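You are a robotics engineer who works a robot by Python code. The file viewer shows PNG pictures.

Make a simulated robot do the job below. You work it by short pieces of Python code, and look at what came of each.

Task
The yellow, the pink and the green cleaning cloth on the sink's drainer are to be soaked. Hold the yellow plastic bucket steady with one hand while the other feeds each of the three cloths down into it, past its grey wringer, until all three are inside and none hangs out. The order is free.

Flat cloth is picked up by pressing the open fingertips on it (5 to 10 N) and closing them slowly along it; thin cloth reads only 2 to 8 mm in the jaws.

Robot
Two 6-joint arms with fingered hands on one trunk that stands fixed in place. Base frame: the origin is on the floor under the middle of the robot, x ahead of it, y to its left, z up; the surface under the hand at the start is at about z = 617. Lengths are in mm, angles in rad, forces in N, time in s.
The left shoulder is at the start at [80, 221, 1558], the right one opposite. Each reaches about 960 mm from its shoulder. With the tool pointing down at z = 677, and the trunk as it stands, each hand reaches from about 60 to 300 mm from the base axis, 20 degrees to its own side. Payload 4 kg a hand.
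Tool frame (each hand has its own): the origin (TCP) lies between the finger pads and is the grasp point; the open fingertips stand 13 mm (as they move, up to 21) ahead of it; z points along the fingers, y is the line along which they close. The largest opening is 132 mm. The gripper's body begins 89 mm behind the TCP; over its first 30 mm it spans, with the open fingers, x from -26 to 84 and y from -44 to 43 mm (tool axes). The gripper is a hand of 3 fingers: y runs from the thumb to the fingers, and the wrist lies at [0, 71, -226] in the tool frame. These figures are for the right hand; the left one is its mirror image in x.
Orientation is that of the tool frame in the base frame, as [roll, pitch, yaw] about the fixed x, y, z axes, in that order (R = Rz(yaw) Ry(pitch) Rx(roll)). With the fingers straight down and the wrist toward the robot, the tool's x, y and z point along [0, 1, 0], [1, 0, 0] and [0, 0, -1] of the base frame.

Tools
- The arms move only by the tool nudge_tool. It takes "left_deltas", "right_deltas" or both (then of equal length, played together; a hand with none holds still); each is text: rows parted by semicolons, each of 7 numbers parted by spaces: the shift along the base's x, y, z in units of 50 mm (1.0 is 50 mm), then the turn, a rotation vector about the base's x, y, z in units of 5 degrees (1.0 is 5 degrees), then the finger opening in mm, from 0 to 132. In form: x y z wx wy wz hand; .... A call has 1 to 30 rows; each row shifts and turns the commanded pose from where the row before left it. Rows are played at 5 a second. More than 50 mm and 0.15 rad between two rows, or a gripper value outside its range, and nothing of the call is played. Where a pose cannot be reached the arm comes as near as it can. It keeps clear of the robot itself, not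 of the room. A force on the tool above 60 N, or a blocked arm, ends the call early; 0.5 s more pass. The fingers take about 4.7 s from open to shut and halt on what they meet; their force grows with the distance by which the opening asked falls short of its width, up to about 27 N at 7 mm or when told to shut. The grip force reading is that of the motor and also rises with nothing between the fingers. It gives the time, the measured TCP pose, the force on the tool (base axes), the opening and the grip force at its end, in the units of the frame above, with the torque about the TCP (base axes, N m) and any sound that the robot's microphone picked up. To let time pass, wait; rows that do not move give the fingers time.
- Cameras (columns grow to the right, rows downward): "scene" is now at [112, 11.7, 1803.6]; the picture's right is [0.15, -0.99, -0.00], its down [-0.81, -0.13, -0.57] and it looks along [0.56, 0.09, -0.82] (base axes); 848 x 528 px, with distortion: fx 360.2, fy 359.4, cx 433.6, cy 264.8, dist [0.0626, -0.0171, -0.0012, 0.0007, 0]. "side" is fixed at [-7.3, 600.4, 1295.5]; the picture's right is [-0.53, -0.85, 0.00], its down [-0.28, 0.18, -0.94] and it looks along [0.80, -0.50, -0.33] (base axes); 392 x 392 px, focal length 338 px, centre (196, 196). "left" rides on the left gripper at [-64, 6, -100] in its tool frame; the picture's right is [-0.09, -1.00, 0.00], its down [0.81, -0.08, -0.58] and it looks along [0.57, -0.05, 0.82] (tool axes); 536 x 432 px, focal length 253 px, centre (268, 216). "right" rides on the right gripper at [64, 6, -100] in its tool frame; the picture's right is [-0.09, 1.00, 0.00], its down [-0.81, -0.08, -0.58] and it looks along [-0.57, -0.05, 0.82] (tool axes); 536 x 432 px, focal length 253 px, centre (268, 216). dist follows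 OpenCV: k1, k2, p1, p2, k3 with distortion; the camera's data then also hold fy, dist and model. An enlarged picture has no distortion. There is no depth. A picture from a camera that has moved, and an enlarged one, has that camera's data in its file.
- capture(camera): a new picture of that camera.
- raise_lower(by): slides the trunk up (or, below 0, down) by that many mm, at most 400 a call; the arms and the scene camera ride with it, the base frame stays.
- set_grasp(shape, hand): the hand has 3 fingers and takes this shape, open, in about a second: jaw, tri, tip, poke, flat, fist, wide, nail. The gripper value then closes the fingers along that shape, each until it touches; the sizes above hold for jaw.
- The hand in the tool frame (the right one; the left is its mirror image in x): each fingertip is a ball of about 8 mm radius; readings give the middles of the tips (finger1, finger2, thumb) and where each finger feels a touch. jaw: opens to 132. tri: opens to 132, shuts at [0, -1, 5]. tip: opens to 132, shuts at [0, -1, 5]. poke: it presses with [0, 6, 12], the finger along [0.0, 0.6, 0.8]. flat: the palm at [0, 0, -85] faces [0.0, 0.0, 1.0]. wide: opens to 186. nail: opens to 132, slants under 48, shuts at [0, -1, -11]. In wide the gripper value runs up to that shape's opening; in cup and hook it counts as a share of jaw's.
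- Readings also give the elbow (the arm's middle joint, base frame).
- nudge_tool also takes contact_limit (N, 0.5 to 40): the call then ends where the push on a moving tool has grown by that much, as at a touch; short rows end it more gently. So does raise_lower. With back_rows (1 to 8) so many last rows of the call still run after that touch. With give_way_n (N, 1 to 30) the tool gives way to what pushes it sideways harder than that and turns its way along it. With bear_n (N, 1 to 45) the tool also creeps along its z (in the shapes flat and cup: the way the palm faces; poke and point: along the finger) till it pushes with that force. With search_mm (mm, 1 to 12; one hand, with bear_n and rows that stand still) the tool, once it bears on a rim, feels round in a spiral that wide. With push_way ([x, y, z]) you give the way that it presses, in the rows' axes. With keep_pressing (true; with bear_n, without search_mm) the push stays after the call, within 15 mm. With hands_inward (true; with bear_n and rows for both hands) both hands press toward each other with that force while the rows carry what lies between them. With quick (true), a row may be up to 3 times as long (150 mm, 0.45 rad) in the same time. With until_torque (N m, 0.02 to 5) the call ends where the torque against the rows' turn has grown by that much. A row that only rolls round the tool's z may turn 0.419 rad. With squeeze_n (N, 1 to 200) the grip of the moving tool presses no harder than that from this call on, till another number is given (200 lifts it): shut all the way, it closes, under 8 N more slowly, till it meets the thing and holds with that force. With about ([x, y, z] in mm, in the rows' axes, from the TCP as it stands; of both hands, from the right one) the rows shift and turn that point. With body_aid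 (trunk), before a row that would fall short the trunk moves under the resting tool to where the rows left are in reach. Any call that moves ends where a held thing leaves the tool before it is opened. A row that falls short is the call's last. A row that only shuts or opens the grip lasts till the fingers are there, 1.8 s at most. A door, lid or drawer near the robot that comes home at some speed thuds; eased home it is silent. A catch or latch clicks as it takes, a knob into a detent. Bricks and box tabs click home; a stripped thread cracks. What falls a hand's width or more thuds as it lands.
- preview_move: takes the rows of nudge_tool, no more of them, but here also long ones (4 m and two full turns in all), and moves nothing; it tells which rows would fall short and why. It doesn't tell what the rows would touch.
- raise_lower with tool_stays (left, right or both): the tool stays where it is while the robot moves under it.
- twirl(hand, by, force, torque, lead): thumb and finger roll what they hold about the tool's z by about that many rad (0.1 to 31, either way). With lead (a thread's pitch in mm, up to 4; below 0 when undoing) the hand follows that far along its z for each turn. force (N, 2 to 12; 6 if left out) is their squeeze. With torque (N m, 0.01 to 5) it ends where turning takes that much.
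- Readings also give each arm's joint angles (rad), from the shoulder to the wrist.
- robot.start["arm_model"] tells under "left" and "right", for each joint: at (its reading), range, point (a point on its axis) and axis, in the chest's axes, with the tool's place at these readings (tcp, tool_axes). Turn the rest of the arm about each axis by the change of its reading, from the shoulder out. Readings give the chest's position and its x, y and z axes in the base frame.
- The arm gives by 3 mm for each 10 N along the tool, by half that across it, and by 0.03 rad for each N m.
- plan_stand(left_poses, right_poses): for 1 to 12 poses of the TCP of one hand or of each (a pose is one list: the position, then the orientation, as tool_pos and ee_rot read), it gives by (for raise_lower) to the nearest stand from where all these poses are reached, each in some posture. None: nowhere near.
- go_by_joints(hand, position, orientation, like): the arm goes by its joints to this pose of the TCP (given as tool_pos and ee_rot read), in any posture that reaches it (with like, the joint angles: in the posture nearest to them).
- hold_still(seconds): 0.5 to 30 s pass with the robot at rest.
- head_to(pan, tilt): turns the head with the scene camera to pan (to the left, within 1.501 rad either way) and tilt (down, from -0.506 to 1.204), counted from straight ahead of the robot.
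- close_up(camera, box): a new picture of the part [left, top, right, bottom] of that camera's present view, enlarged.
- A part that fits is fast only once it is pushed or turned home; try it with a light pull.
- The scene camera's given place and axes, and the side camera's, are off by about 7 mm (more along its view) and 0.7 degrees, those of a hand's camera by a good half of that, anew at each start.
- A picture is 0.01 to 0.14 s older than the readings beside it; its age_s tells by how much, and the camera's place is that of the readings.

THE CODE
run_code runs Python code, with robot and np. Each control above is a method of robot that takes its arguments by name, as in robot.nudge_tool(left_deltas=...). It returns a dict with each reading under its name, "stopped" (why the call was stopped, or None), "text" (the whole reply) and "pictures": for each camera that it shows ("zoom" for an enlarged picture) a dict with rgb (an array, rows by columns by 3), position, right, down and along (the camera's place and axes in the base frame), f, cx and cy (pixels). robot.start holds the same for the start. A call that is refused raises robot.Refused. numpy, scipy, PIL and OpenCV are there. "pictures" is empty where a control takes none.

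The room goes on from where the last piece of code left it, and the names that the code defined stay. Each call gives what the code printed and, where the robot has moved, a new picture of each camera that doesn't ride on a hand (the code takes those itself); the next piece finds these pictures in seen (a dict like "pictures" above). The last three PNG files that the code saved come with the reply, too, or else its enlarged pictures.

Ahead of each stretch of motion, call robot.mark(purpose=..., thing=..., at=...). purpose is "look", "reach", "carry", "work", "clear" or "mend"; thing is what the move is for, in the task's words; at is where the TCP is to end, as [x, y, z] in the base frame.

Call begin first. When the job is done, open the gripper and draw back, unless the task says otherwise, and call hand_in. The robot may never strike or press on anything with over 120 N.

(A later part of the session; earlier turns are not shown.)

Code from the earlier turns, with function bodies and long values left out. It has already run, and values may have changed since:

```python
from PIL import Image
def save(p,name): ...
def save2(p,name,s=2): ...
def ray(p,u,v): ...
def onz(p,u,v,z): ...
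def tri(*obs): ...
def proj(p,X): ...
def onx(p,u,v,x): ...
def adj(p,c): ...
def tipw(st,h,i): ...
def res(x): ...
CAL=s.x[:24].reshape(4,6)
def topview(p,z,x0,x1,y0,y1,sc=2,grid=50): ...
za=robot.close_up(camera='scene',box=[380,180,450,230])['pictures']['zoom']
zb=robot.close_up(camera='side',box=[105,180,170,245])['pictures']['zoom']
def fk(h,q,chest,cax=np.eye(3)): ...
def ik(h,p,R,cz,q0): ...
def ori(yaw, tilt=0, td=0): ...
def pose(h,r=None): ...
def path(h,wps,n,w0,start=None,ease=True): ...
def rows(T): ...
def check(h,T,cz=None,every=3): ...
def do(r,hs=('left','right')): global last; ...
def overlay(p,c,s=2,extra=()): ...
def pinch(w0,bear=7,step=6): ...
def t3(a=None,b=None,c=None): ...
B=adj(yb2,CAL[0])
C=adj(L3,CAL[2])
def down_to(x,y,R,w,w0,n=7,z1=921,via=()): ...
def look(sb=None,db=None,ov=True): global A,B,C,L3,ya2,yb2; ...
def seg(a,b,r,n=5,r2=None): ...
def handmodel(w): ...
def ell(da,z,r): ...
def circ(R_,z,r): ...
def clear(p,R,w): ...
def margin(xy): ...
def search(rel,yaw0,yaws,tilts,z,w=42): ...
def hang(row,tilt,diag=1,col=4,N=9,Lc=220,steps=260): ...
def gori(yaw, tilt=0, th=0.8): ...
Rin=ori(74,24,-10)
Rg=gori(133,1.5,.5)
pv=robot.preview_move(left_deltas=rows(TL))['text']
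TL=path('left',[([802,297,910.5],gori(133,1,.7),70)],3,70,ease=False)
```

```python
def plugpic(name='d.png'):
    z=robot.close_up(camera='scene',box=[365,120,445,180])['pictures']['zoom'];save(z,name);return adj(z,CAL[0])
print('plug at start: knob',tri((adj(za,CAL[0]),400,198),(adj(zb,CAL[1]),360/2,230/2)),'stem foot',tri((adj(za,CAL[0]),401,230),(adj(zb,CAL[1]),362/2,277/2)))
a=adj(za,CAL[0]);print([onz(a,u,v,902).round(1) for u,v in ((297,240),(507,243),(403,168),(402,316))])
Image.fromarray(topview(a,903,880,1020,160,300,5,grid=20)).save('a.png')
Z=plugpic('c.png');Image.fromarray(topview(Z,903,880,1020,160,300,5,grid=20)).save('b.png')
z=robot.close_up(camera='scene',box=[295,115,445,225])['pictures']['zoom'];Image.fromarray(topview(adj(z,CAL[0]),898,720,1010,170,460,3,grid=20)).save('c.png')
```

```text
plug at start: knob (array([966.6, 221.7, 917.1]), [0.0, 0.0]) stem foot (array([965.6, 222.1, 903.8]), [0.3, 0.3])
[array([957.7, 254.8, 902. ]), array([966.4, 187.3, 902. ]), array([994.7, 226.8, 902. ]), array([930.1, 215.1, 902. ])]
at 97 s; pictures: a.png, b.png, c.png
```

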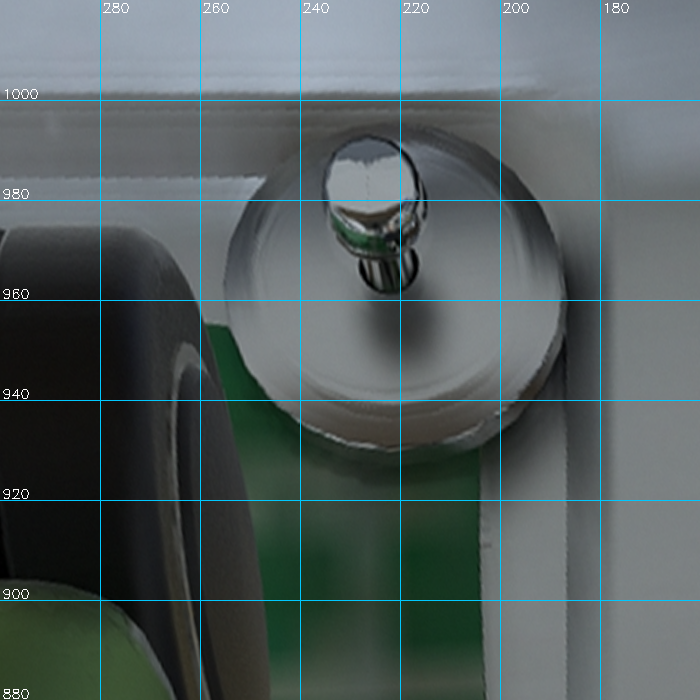

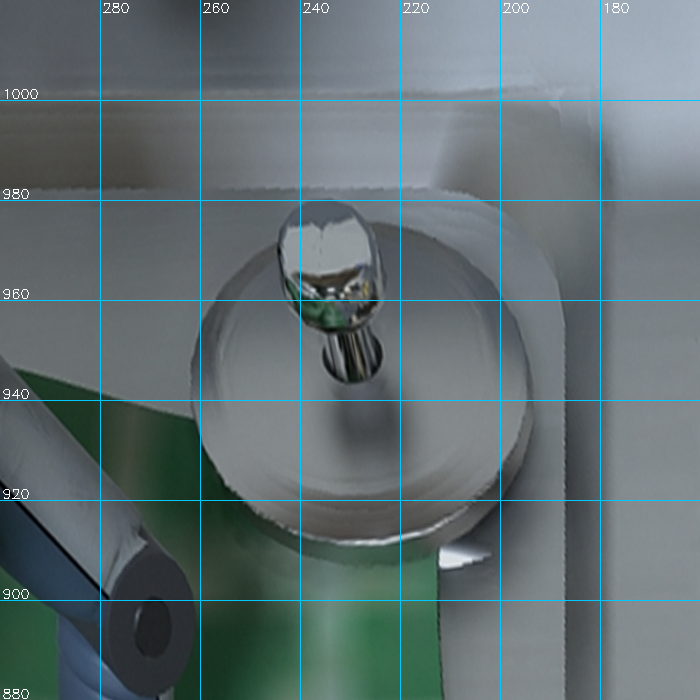

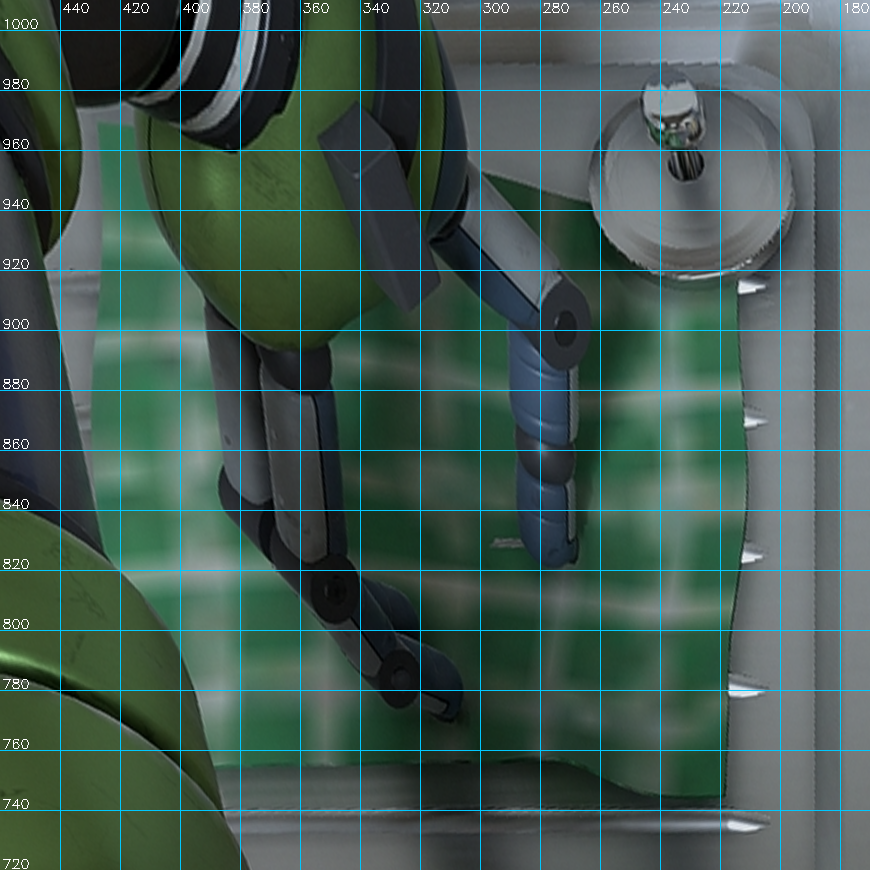

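```python
def close_keep_thumb(w0,w1,n,bear,extra=0):
    p,R=pose('left');d=-R[:,1].copy();d[2]=0;d/=np.linalg.norm(d);s=d*((w0-w1)/2+extra)/n/50
    return do(robot.nudge_tool(left_deltas='; '.join('%.4f %.4f 0 0 0 0 %.1f'%(s[0],s[1],w0+(w1-w0)*(i+1)/n) for i in range(n)),bear_n=bear),['left'])
robot.mark(purpose='reach',thing='green cleaning cloth: pinch it up',at=[812,285,909])
r=close_keep_thumb(39,17,4,5,extra=1)
look(sb=[295,115,445,225],db=[65,175,175,285])
```

```text
t 98.8 stopped None chest [5.4, 0.1, 1325.1]
left tool_pos=[811.0, 286.8, 910.6] ee_rot=[3.128, 0.026, -2.389] wrist_force=[-0.7, 0.4, 4.3] moment=[0.01, -0.02, 0.01] width=37.6 gripper_force=0.1 fingertips=[[-12.2, 27.2, 5.3], [11.9, 26.5, 5.2], [0.1, -28.1, 4.5]] joint angles=[0.162, 1.044, 0.0, 0.553, 0.581, -1.215, 2.049]
   right_touch : [[9.5, 8.6, 5.0], [-11.1, 7.4, 5.2], [0.7, -16.1, 5.9]]
   left joints allow a turn about the tool's z of : [0.0, -0.698]
at 99 s; pictures: scene, side, a.png, b.png, c.png
```

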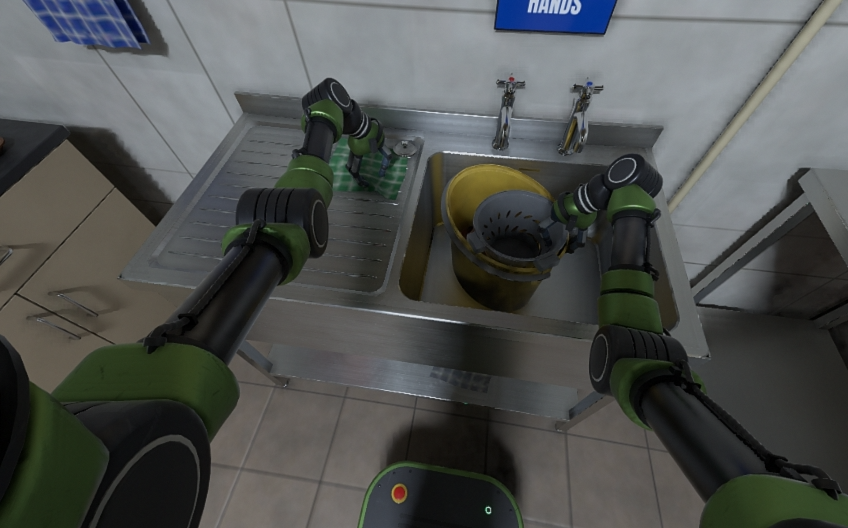

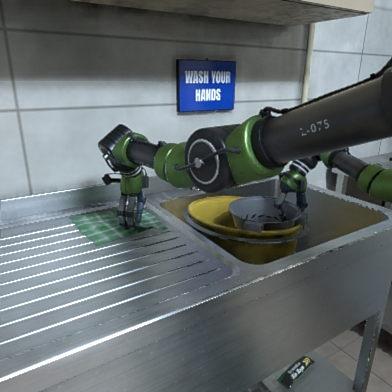

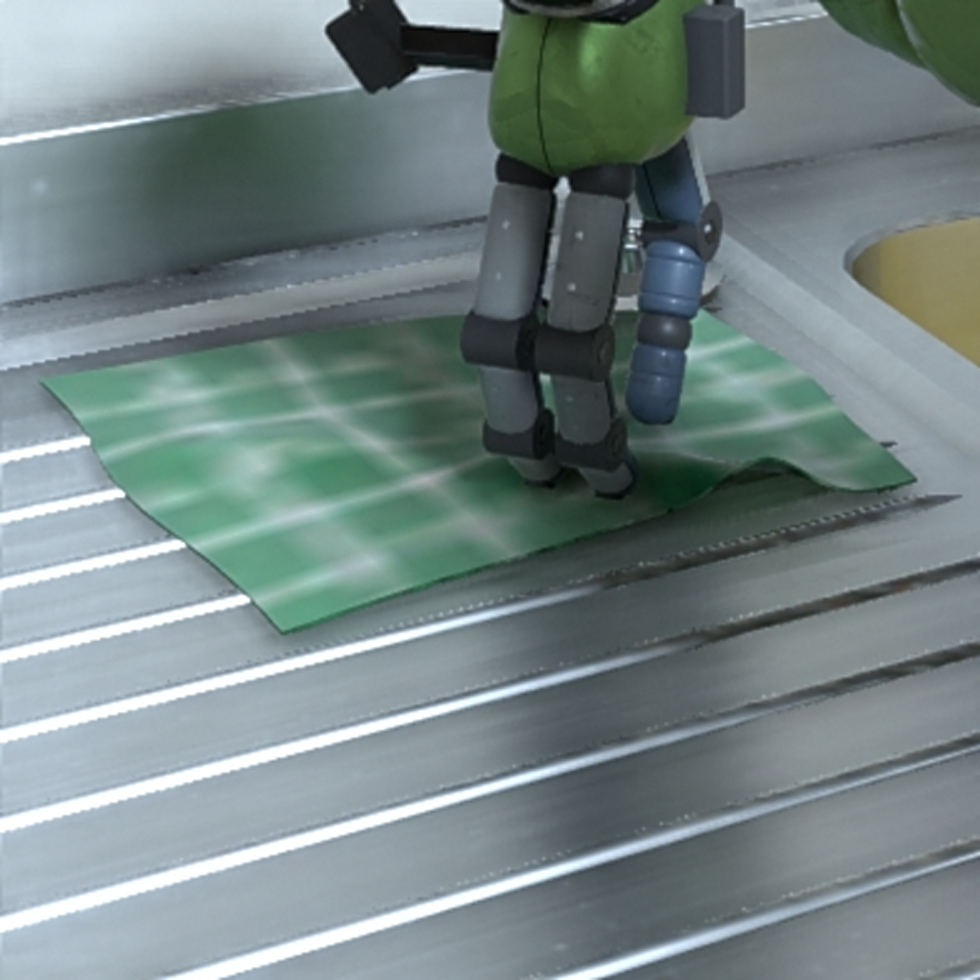

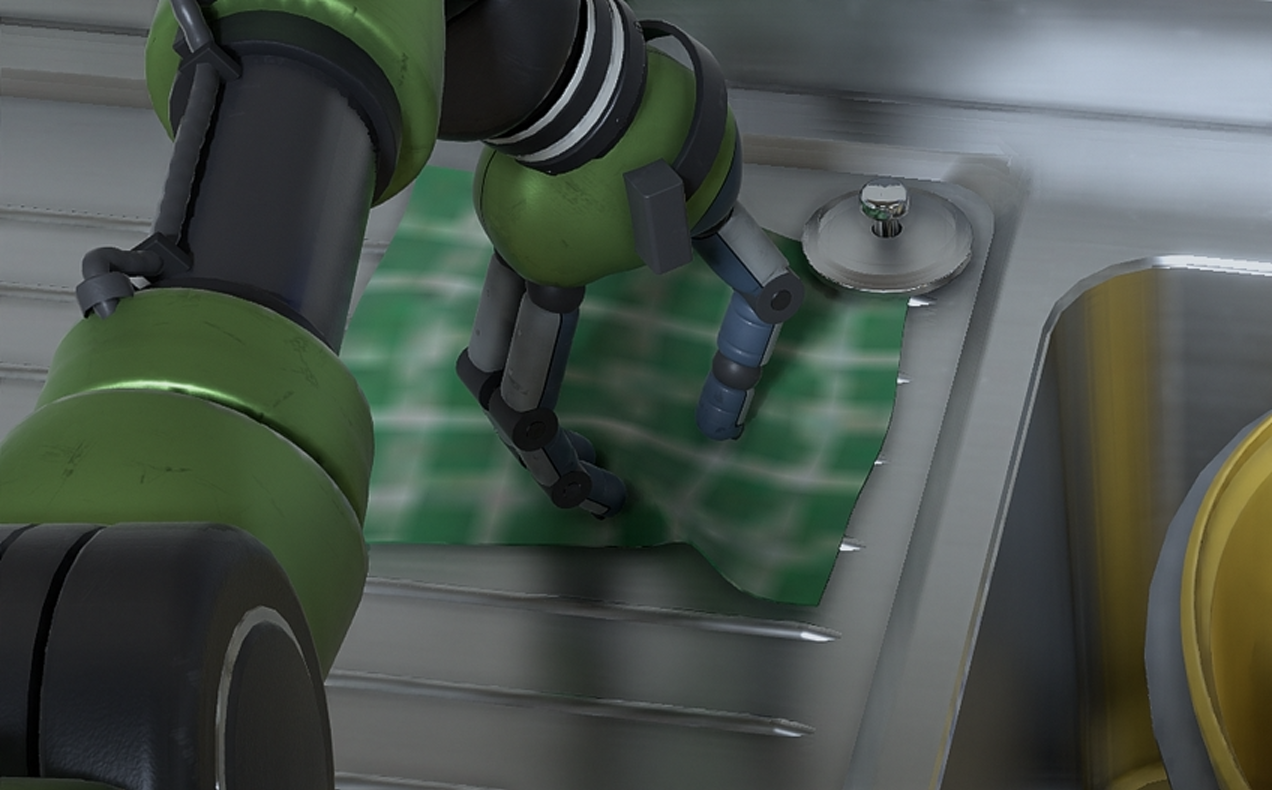

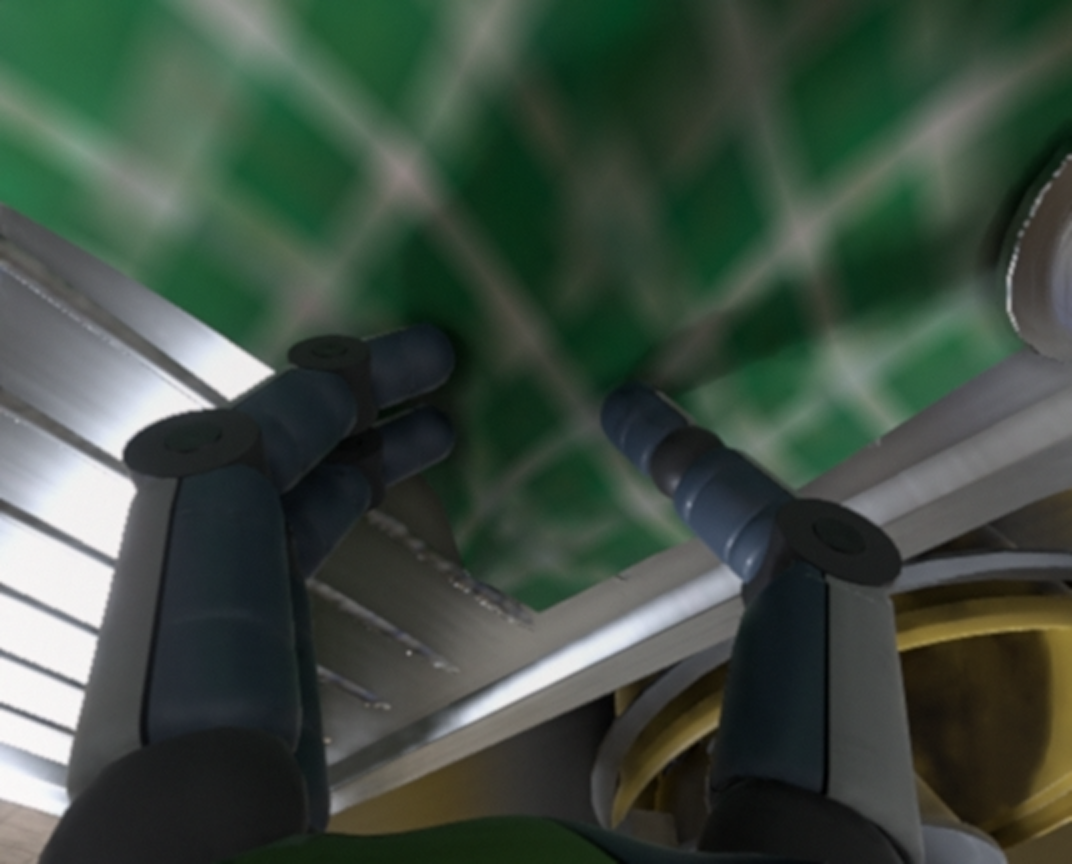

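```python
r=do(robot.nudge_tool(left_deltas='0 0 0 0 0 0 14; 0 0 0 0 0 0 14',bear_n=5),['left'])
look(sb=[295,115,445,225],db=[65,175,175,285])
```

```text
t 104.7 stopped None chest [5.0, -0.1, 1325.1]
left tool_pos=[811.4, 286.4, 910.8] ee_rot=[3.132, 0.027, -2.39] wrist_force=[-0.9, 0.0, 6.6] moment=[-0.02, 0.0, 0.04] width=36.1 gripper_force=0.1 fingertips=[[-12.2, 27.2, 5.3], [11.7, 26.0, 5.6], [0.5, -26.6, 5.3]] joint angles=[0.164, 1.042, 0.0, 0.557, 0.588, -1.213, 2.046]
   left_mean force : [-0.26, -0.85, 6.19]
   right_mean force : [0.85, 0.37, 0.1]
   right_touch : [[10.3, 7.4, 4.6], [-11.5, 7.8, 4.6], [0.5, -15.7, 5.7]]
   left joints allow a turn about the tool's z of : [0.0, -0.698]
at 105 s; pictures: scene, side, a.png, b.png, c.png
```

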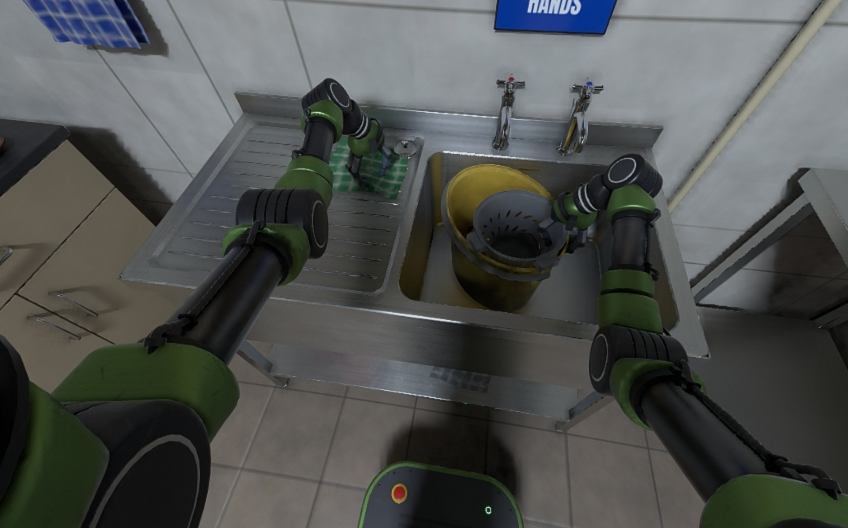

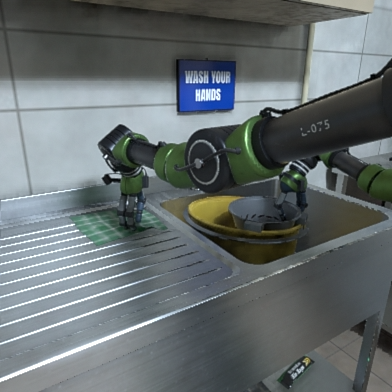

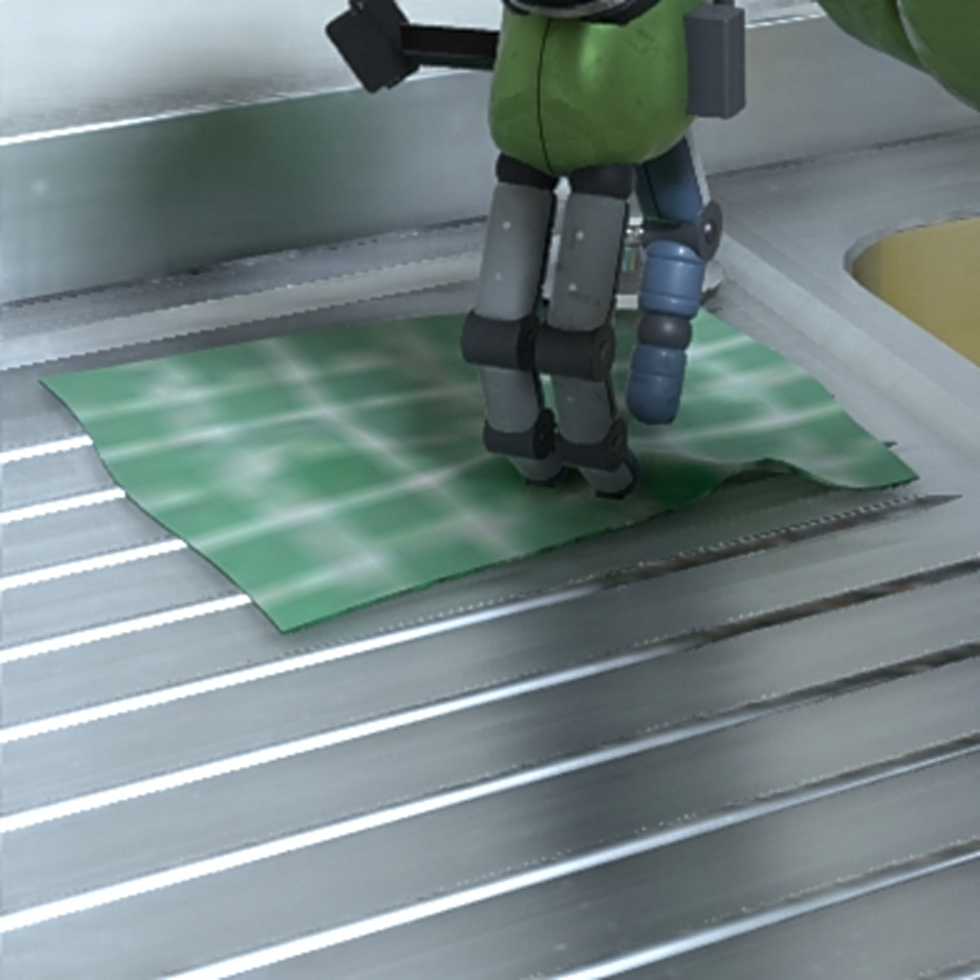

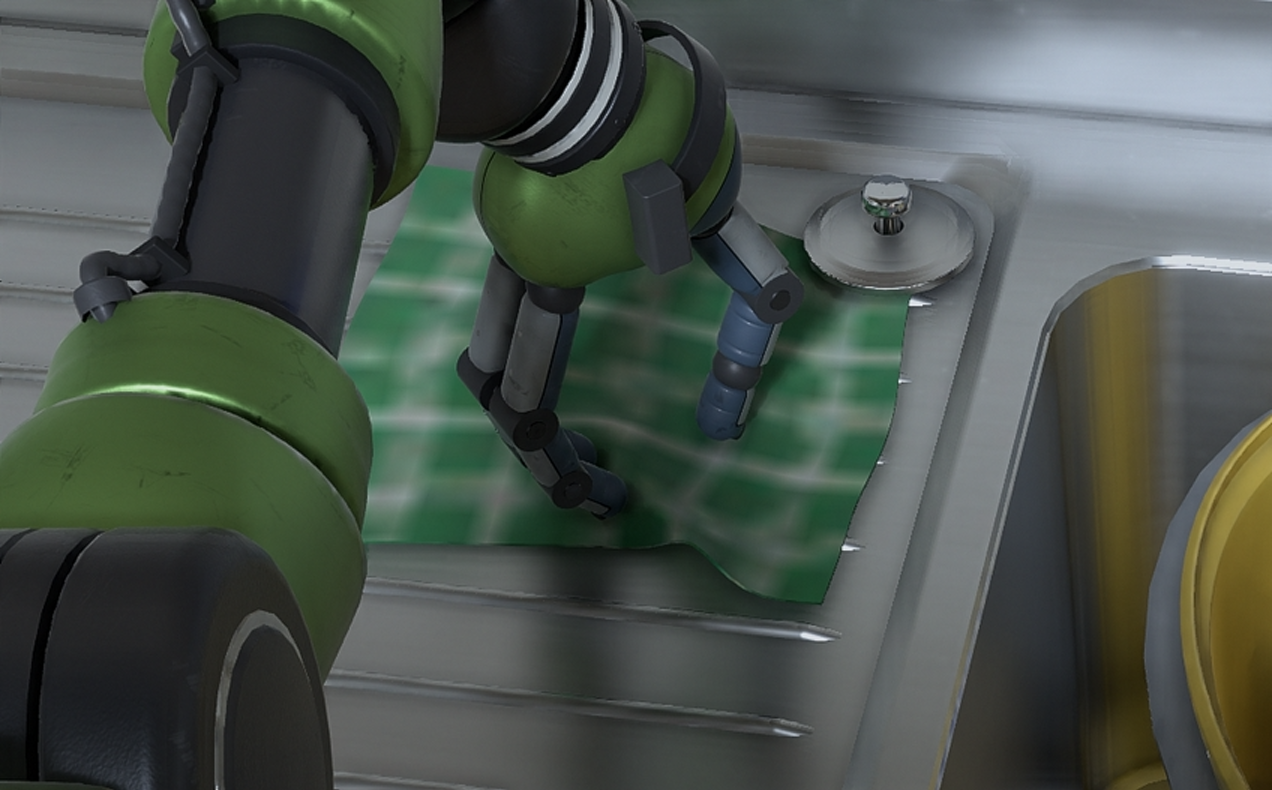

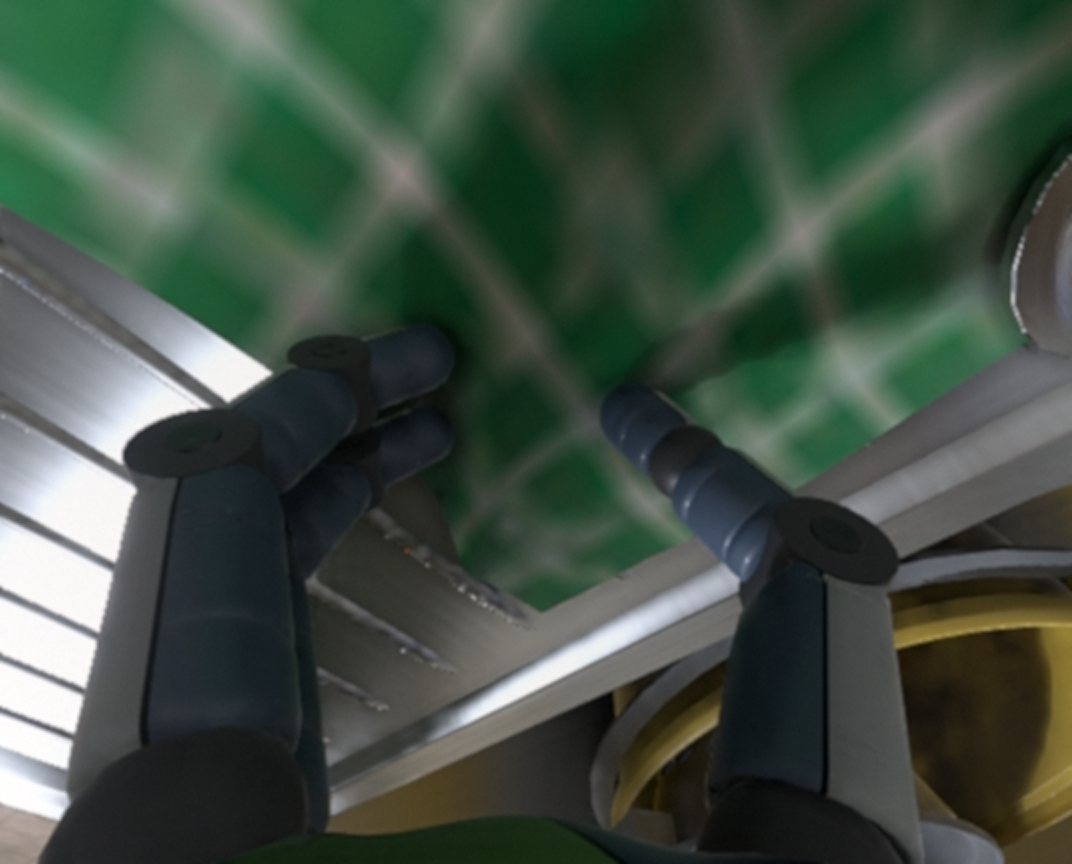

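```python
r=do(robot.nudge_tool(left_deltas='0 0 0 0 0 0 13',bear_n=5,squeeze_n=200),['left'])
print(r['right_gripper_force'])
look(sb=[295,115,445,225],db=[65,175,175,285])
```

```text
t 110.1 stopped None chest [5.3, 0.1, 1325.1]
left tool_pos=[811.5, 286.6, 910.4] ee_rot=[3.132, 0.027, -2.39] wrist_force=[-1.7, 0.1, 4.7] moment=[-0.1, -0.12, -0.05] width=39.0 gripper_force=0.0 fingertips=[[-12.2, 27.2, 5.3], [11.9, 26.7, 5.6], [0.8, -28.3, 3.6]] joint angles=[0.164, 1.042, 0.0, 0.555, 0.588, -1.211, 2.046]
   right_touch : [[9.7, 7.8, 5.1], [-11.5, 7.7, 4.8], [0.0, -16.0, 6.3]]
   left joints allow a turn about the tool's z of : [0.0, -0.698]
13.7
at 110 s; pictures: scene, side, a.png, b.png, c.png
```

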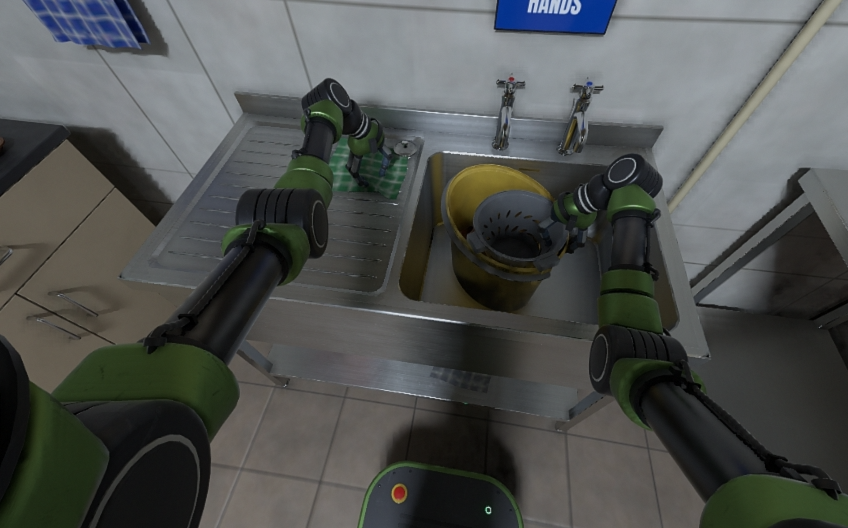

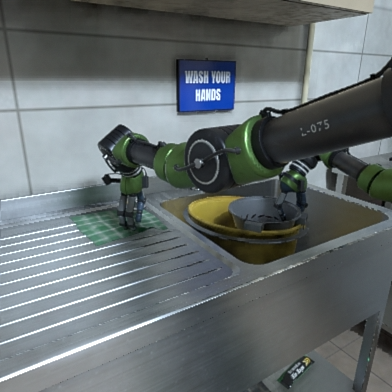

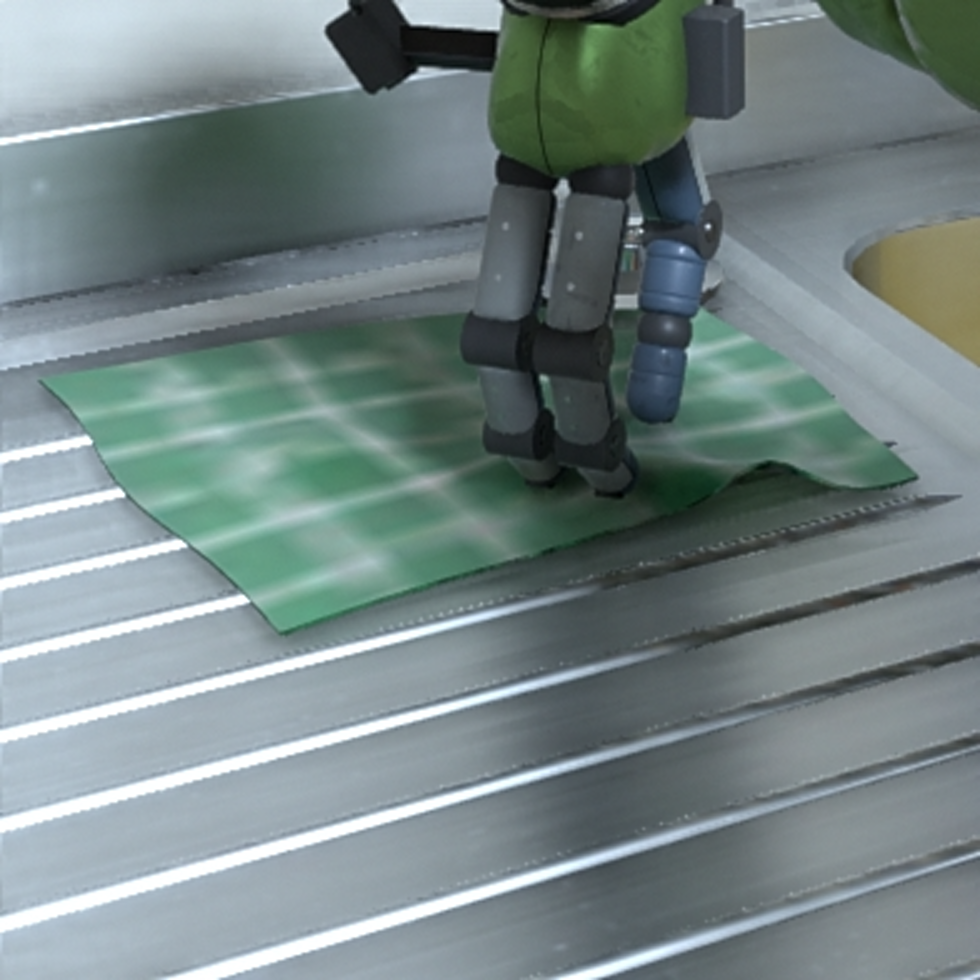

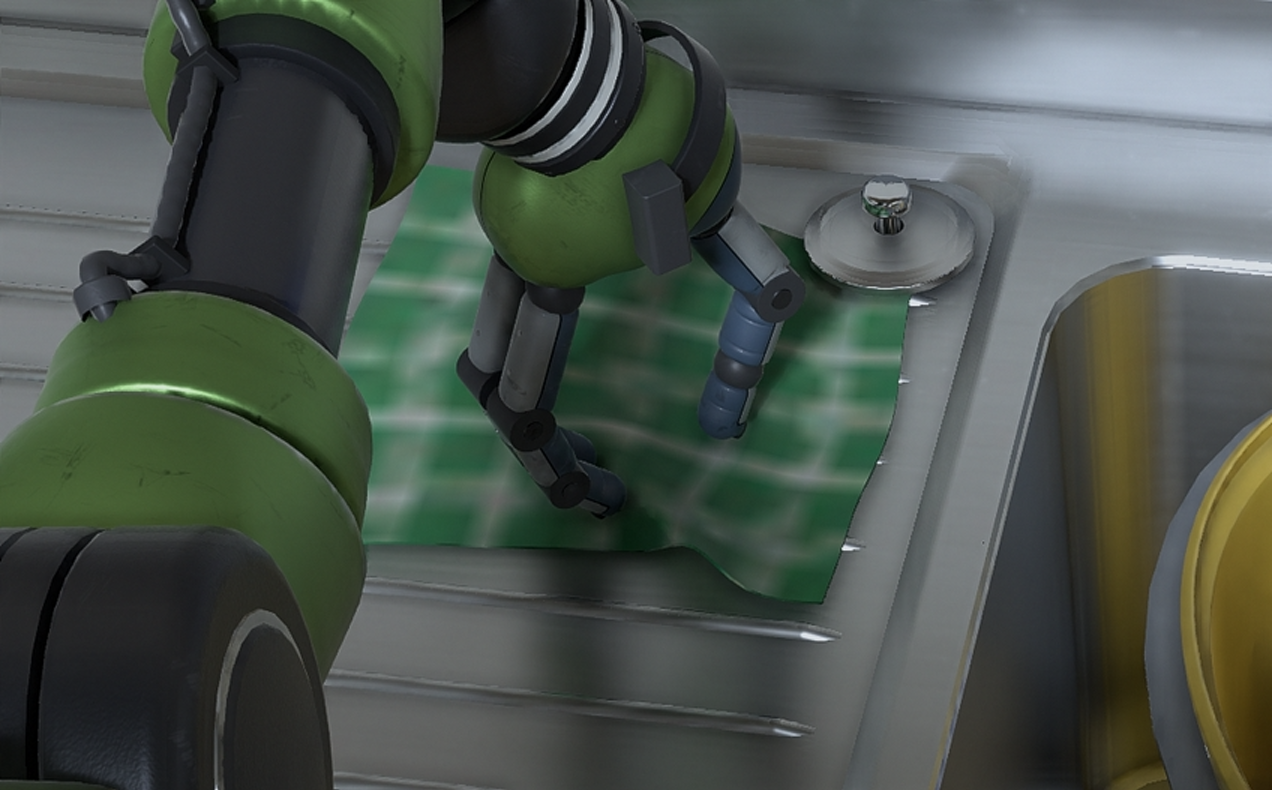

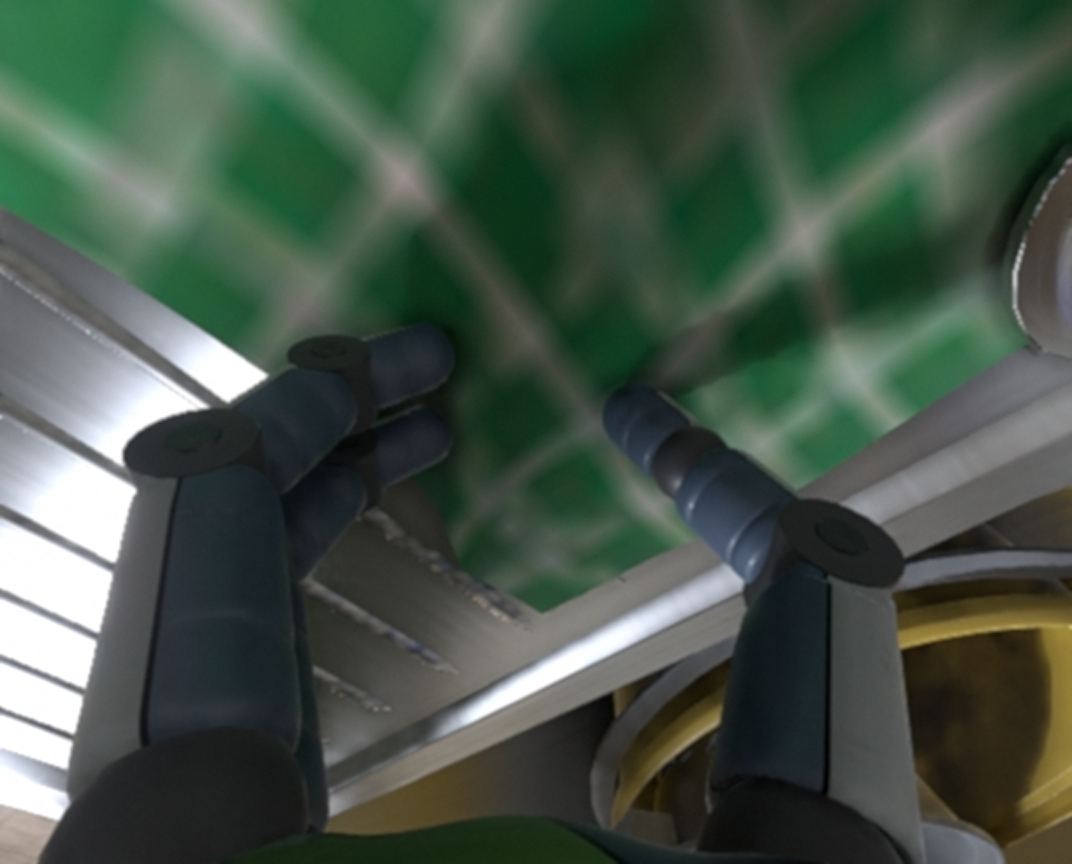

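```python
robot.mark(purpose='mend',thing='green cleaning cloth: restart the halted fingers and pinch',at=[811,287,910])
r=do(robot.nudge_tool(left_deltas='0 0 0 0 0 0 44; 0 0 0 0 0 0 14',bear_n=5),['left'])
look(sb=[295,115,445,225],db=[65,175,175,285])
```

```text
t 112.5 stopped None chest [5.1, -0.1, 1325.2]
left tool_pos=[810.7, 286.8, 908.4] ee_rot=[3.13, 0.026, -2.39] wrist_force=[-0.1, -0.3, 7.8] moment=[-0.02, 0.02, 0.02] width=7.1 gripper_force=1.5 fingertips=[[-11.9, 6.6, 4.1], [11.1, 7.6, 3.4], [0.6, -9.3, 2.1]] joint angles=[0.164, 1.044, 0.0, 0.548, 0.585, -1.208, 2.044]
   left_mean force : [-0.17, 0.19, 3.92]
   right_mean force : [0.32, 0.3, 0.15]
   right_touch : [[10.2, 8.5, 5.2], [-11.2, 6.6, 5.0], [0.0, -16.1, 6.6]]
   left joints allow a turn about the tool's z of : [0.0, -0.698]
at 113 s; pictures: scene, side, a.png, b.png, c.png
```

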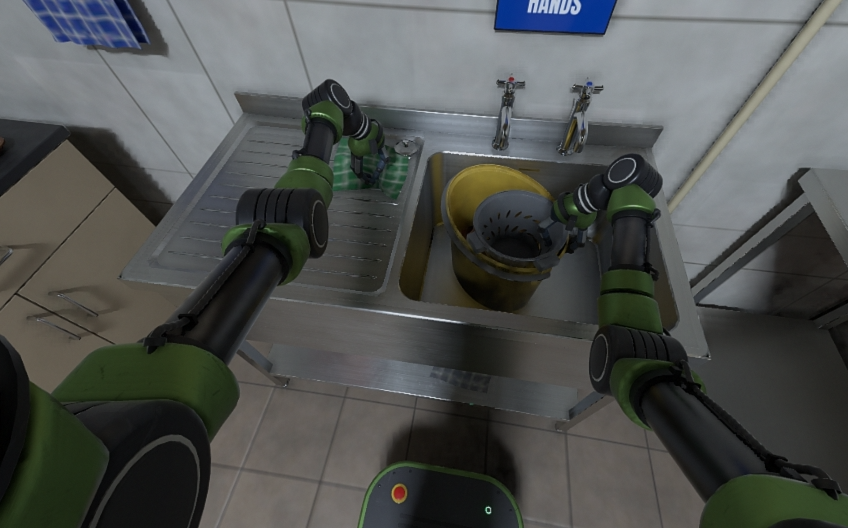

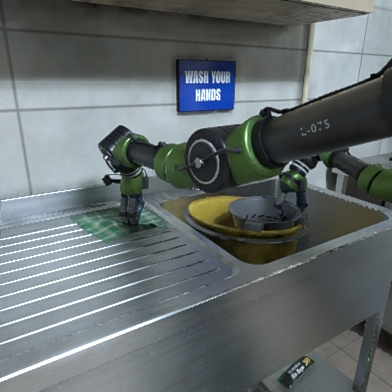

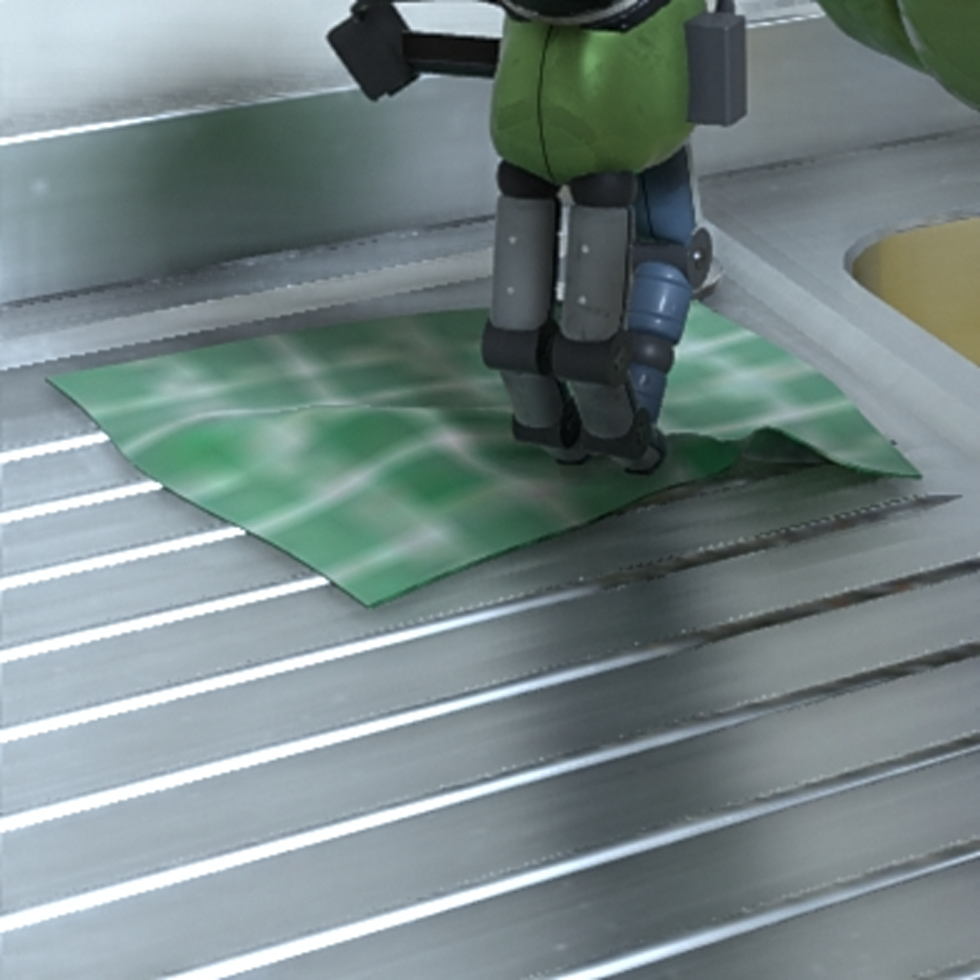

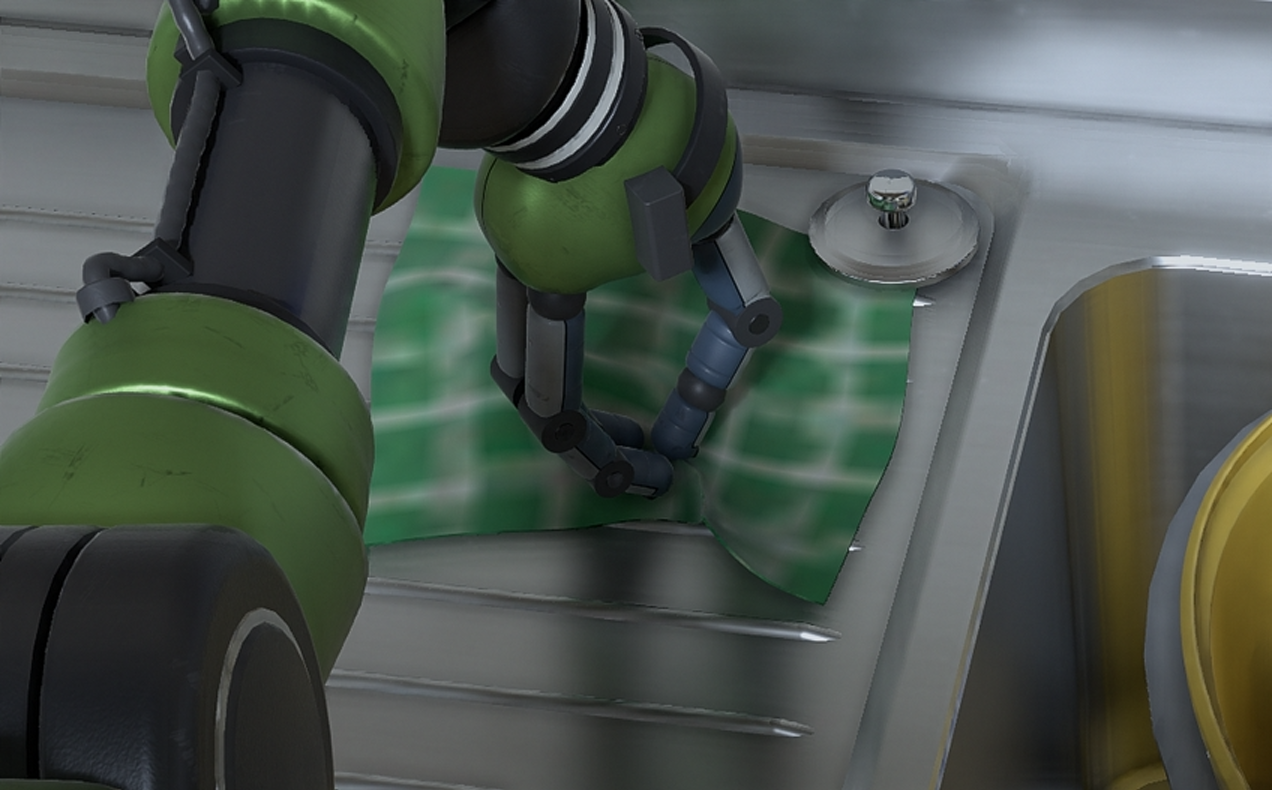

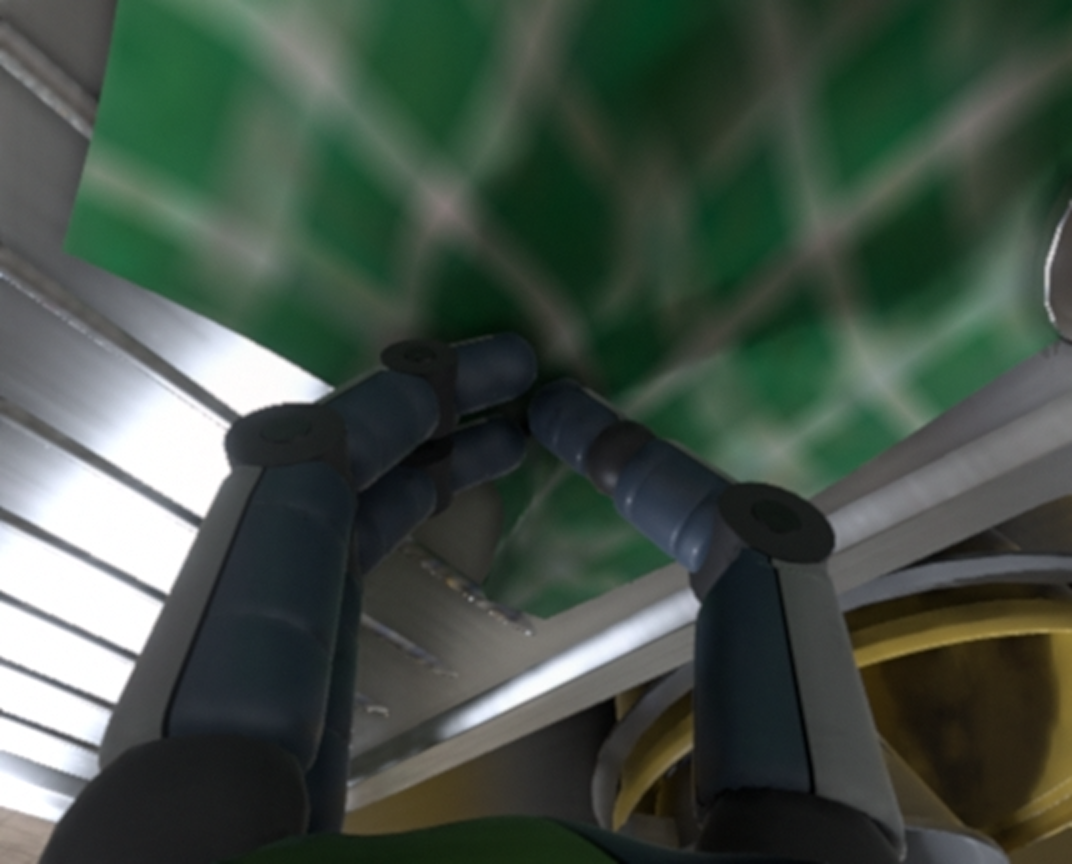

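```python
print('cross near-left',t3((450,437),None,(445,210)))
print('near edge peak',t3((772,428),(703,522),(488,580)))
print('near-left corner',t3((369,606),None,(64,252)))
print('near-right corner',t3((921,477),(824,603),(545,617)))
print('faint cross',t3((435,535),(440,497),(262,262)))
print('white x faint left',t3((345,480),(440,408),(300,55)))
print('far white at ridge',t3((215,413),(425,277)))
ya3=robot.close_up(camera='side',box=[75,195,150,255])['pictures']['zoom'];save2(ya3,'a.png',2.5)
Image.fromarray(topview(B,900,720,1010,170,460,3,grid=20)).save('b.png')
Image.fromarray(topview(C,900,720,1010,170,460,3,grid=20)).save('c.png')
```

```text
cross near-left (array([831.1, 333.5, 907.8]), [1.2, 1.2])
near edge peak (array([767.6, 256.6, 915.6]), [1.8, 1.4, 1.2])
near-left corner (array([757.1, 384.4, 895.9]), [0.9, 0.9])
near-right corner (array([752.6, 213. , 895.8]), [0.5, 0.5, 0.6])
faint cross (array([785.9, 357.1, 897.1]), [1.9, 6.3, 5.4])
white x faint left (array([826.9, 370.3, 902. ]), [1.6, 4.6, 3.9])
far white at ridge (array([881.3, 394. , 912.4]), [2.3, 2.3])
at 113 s; pictures: a.png, b.png, c.png
```

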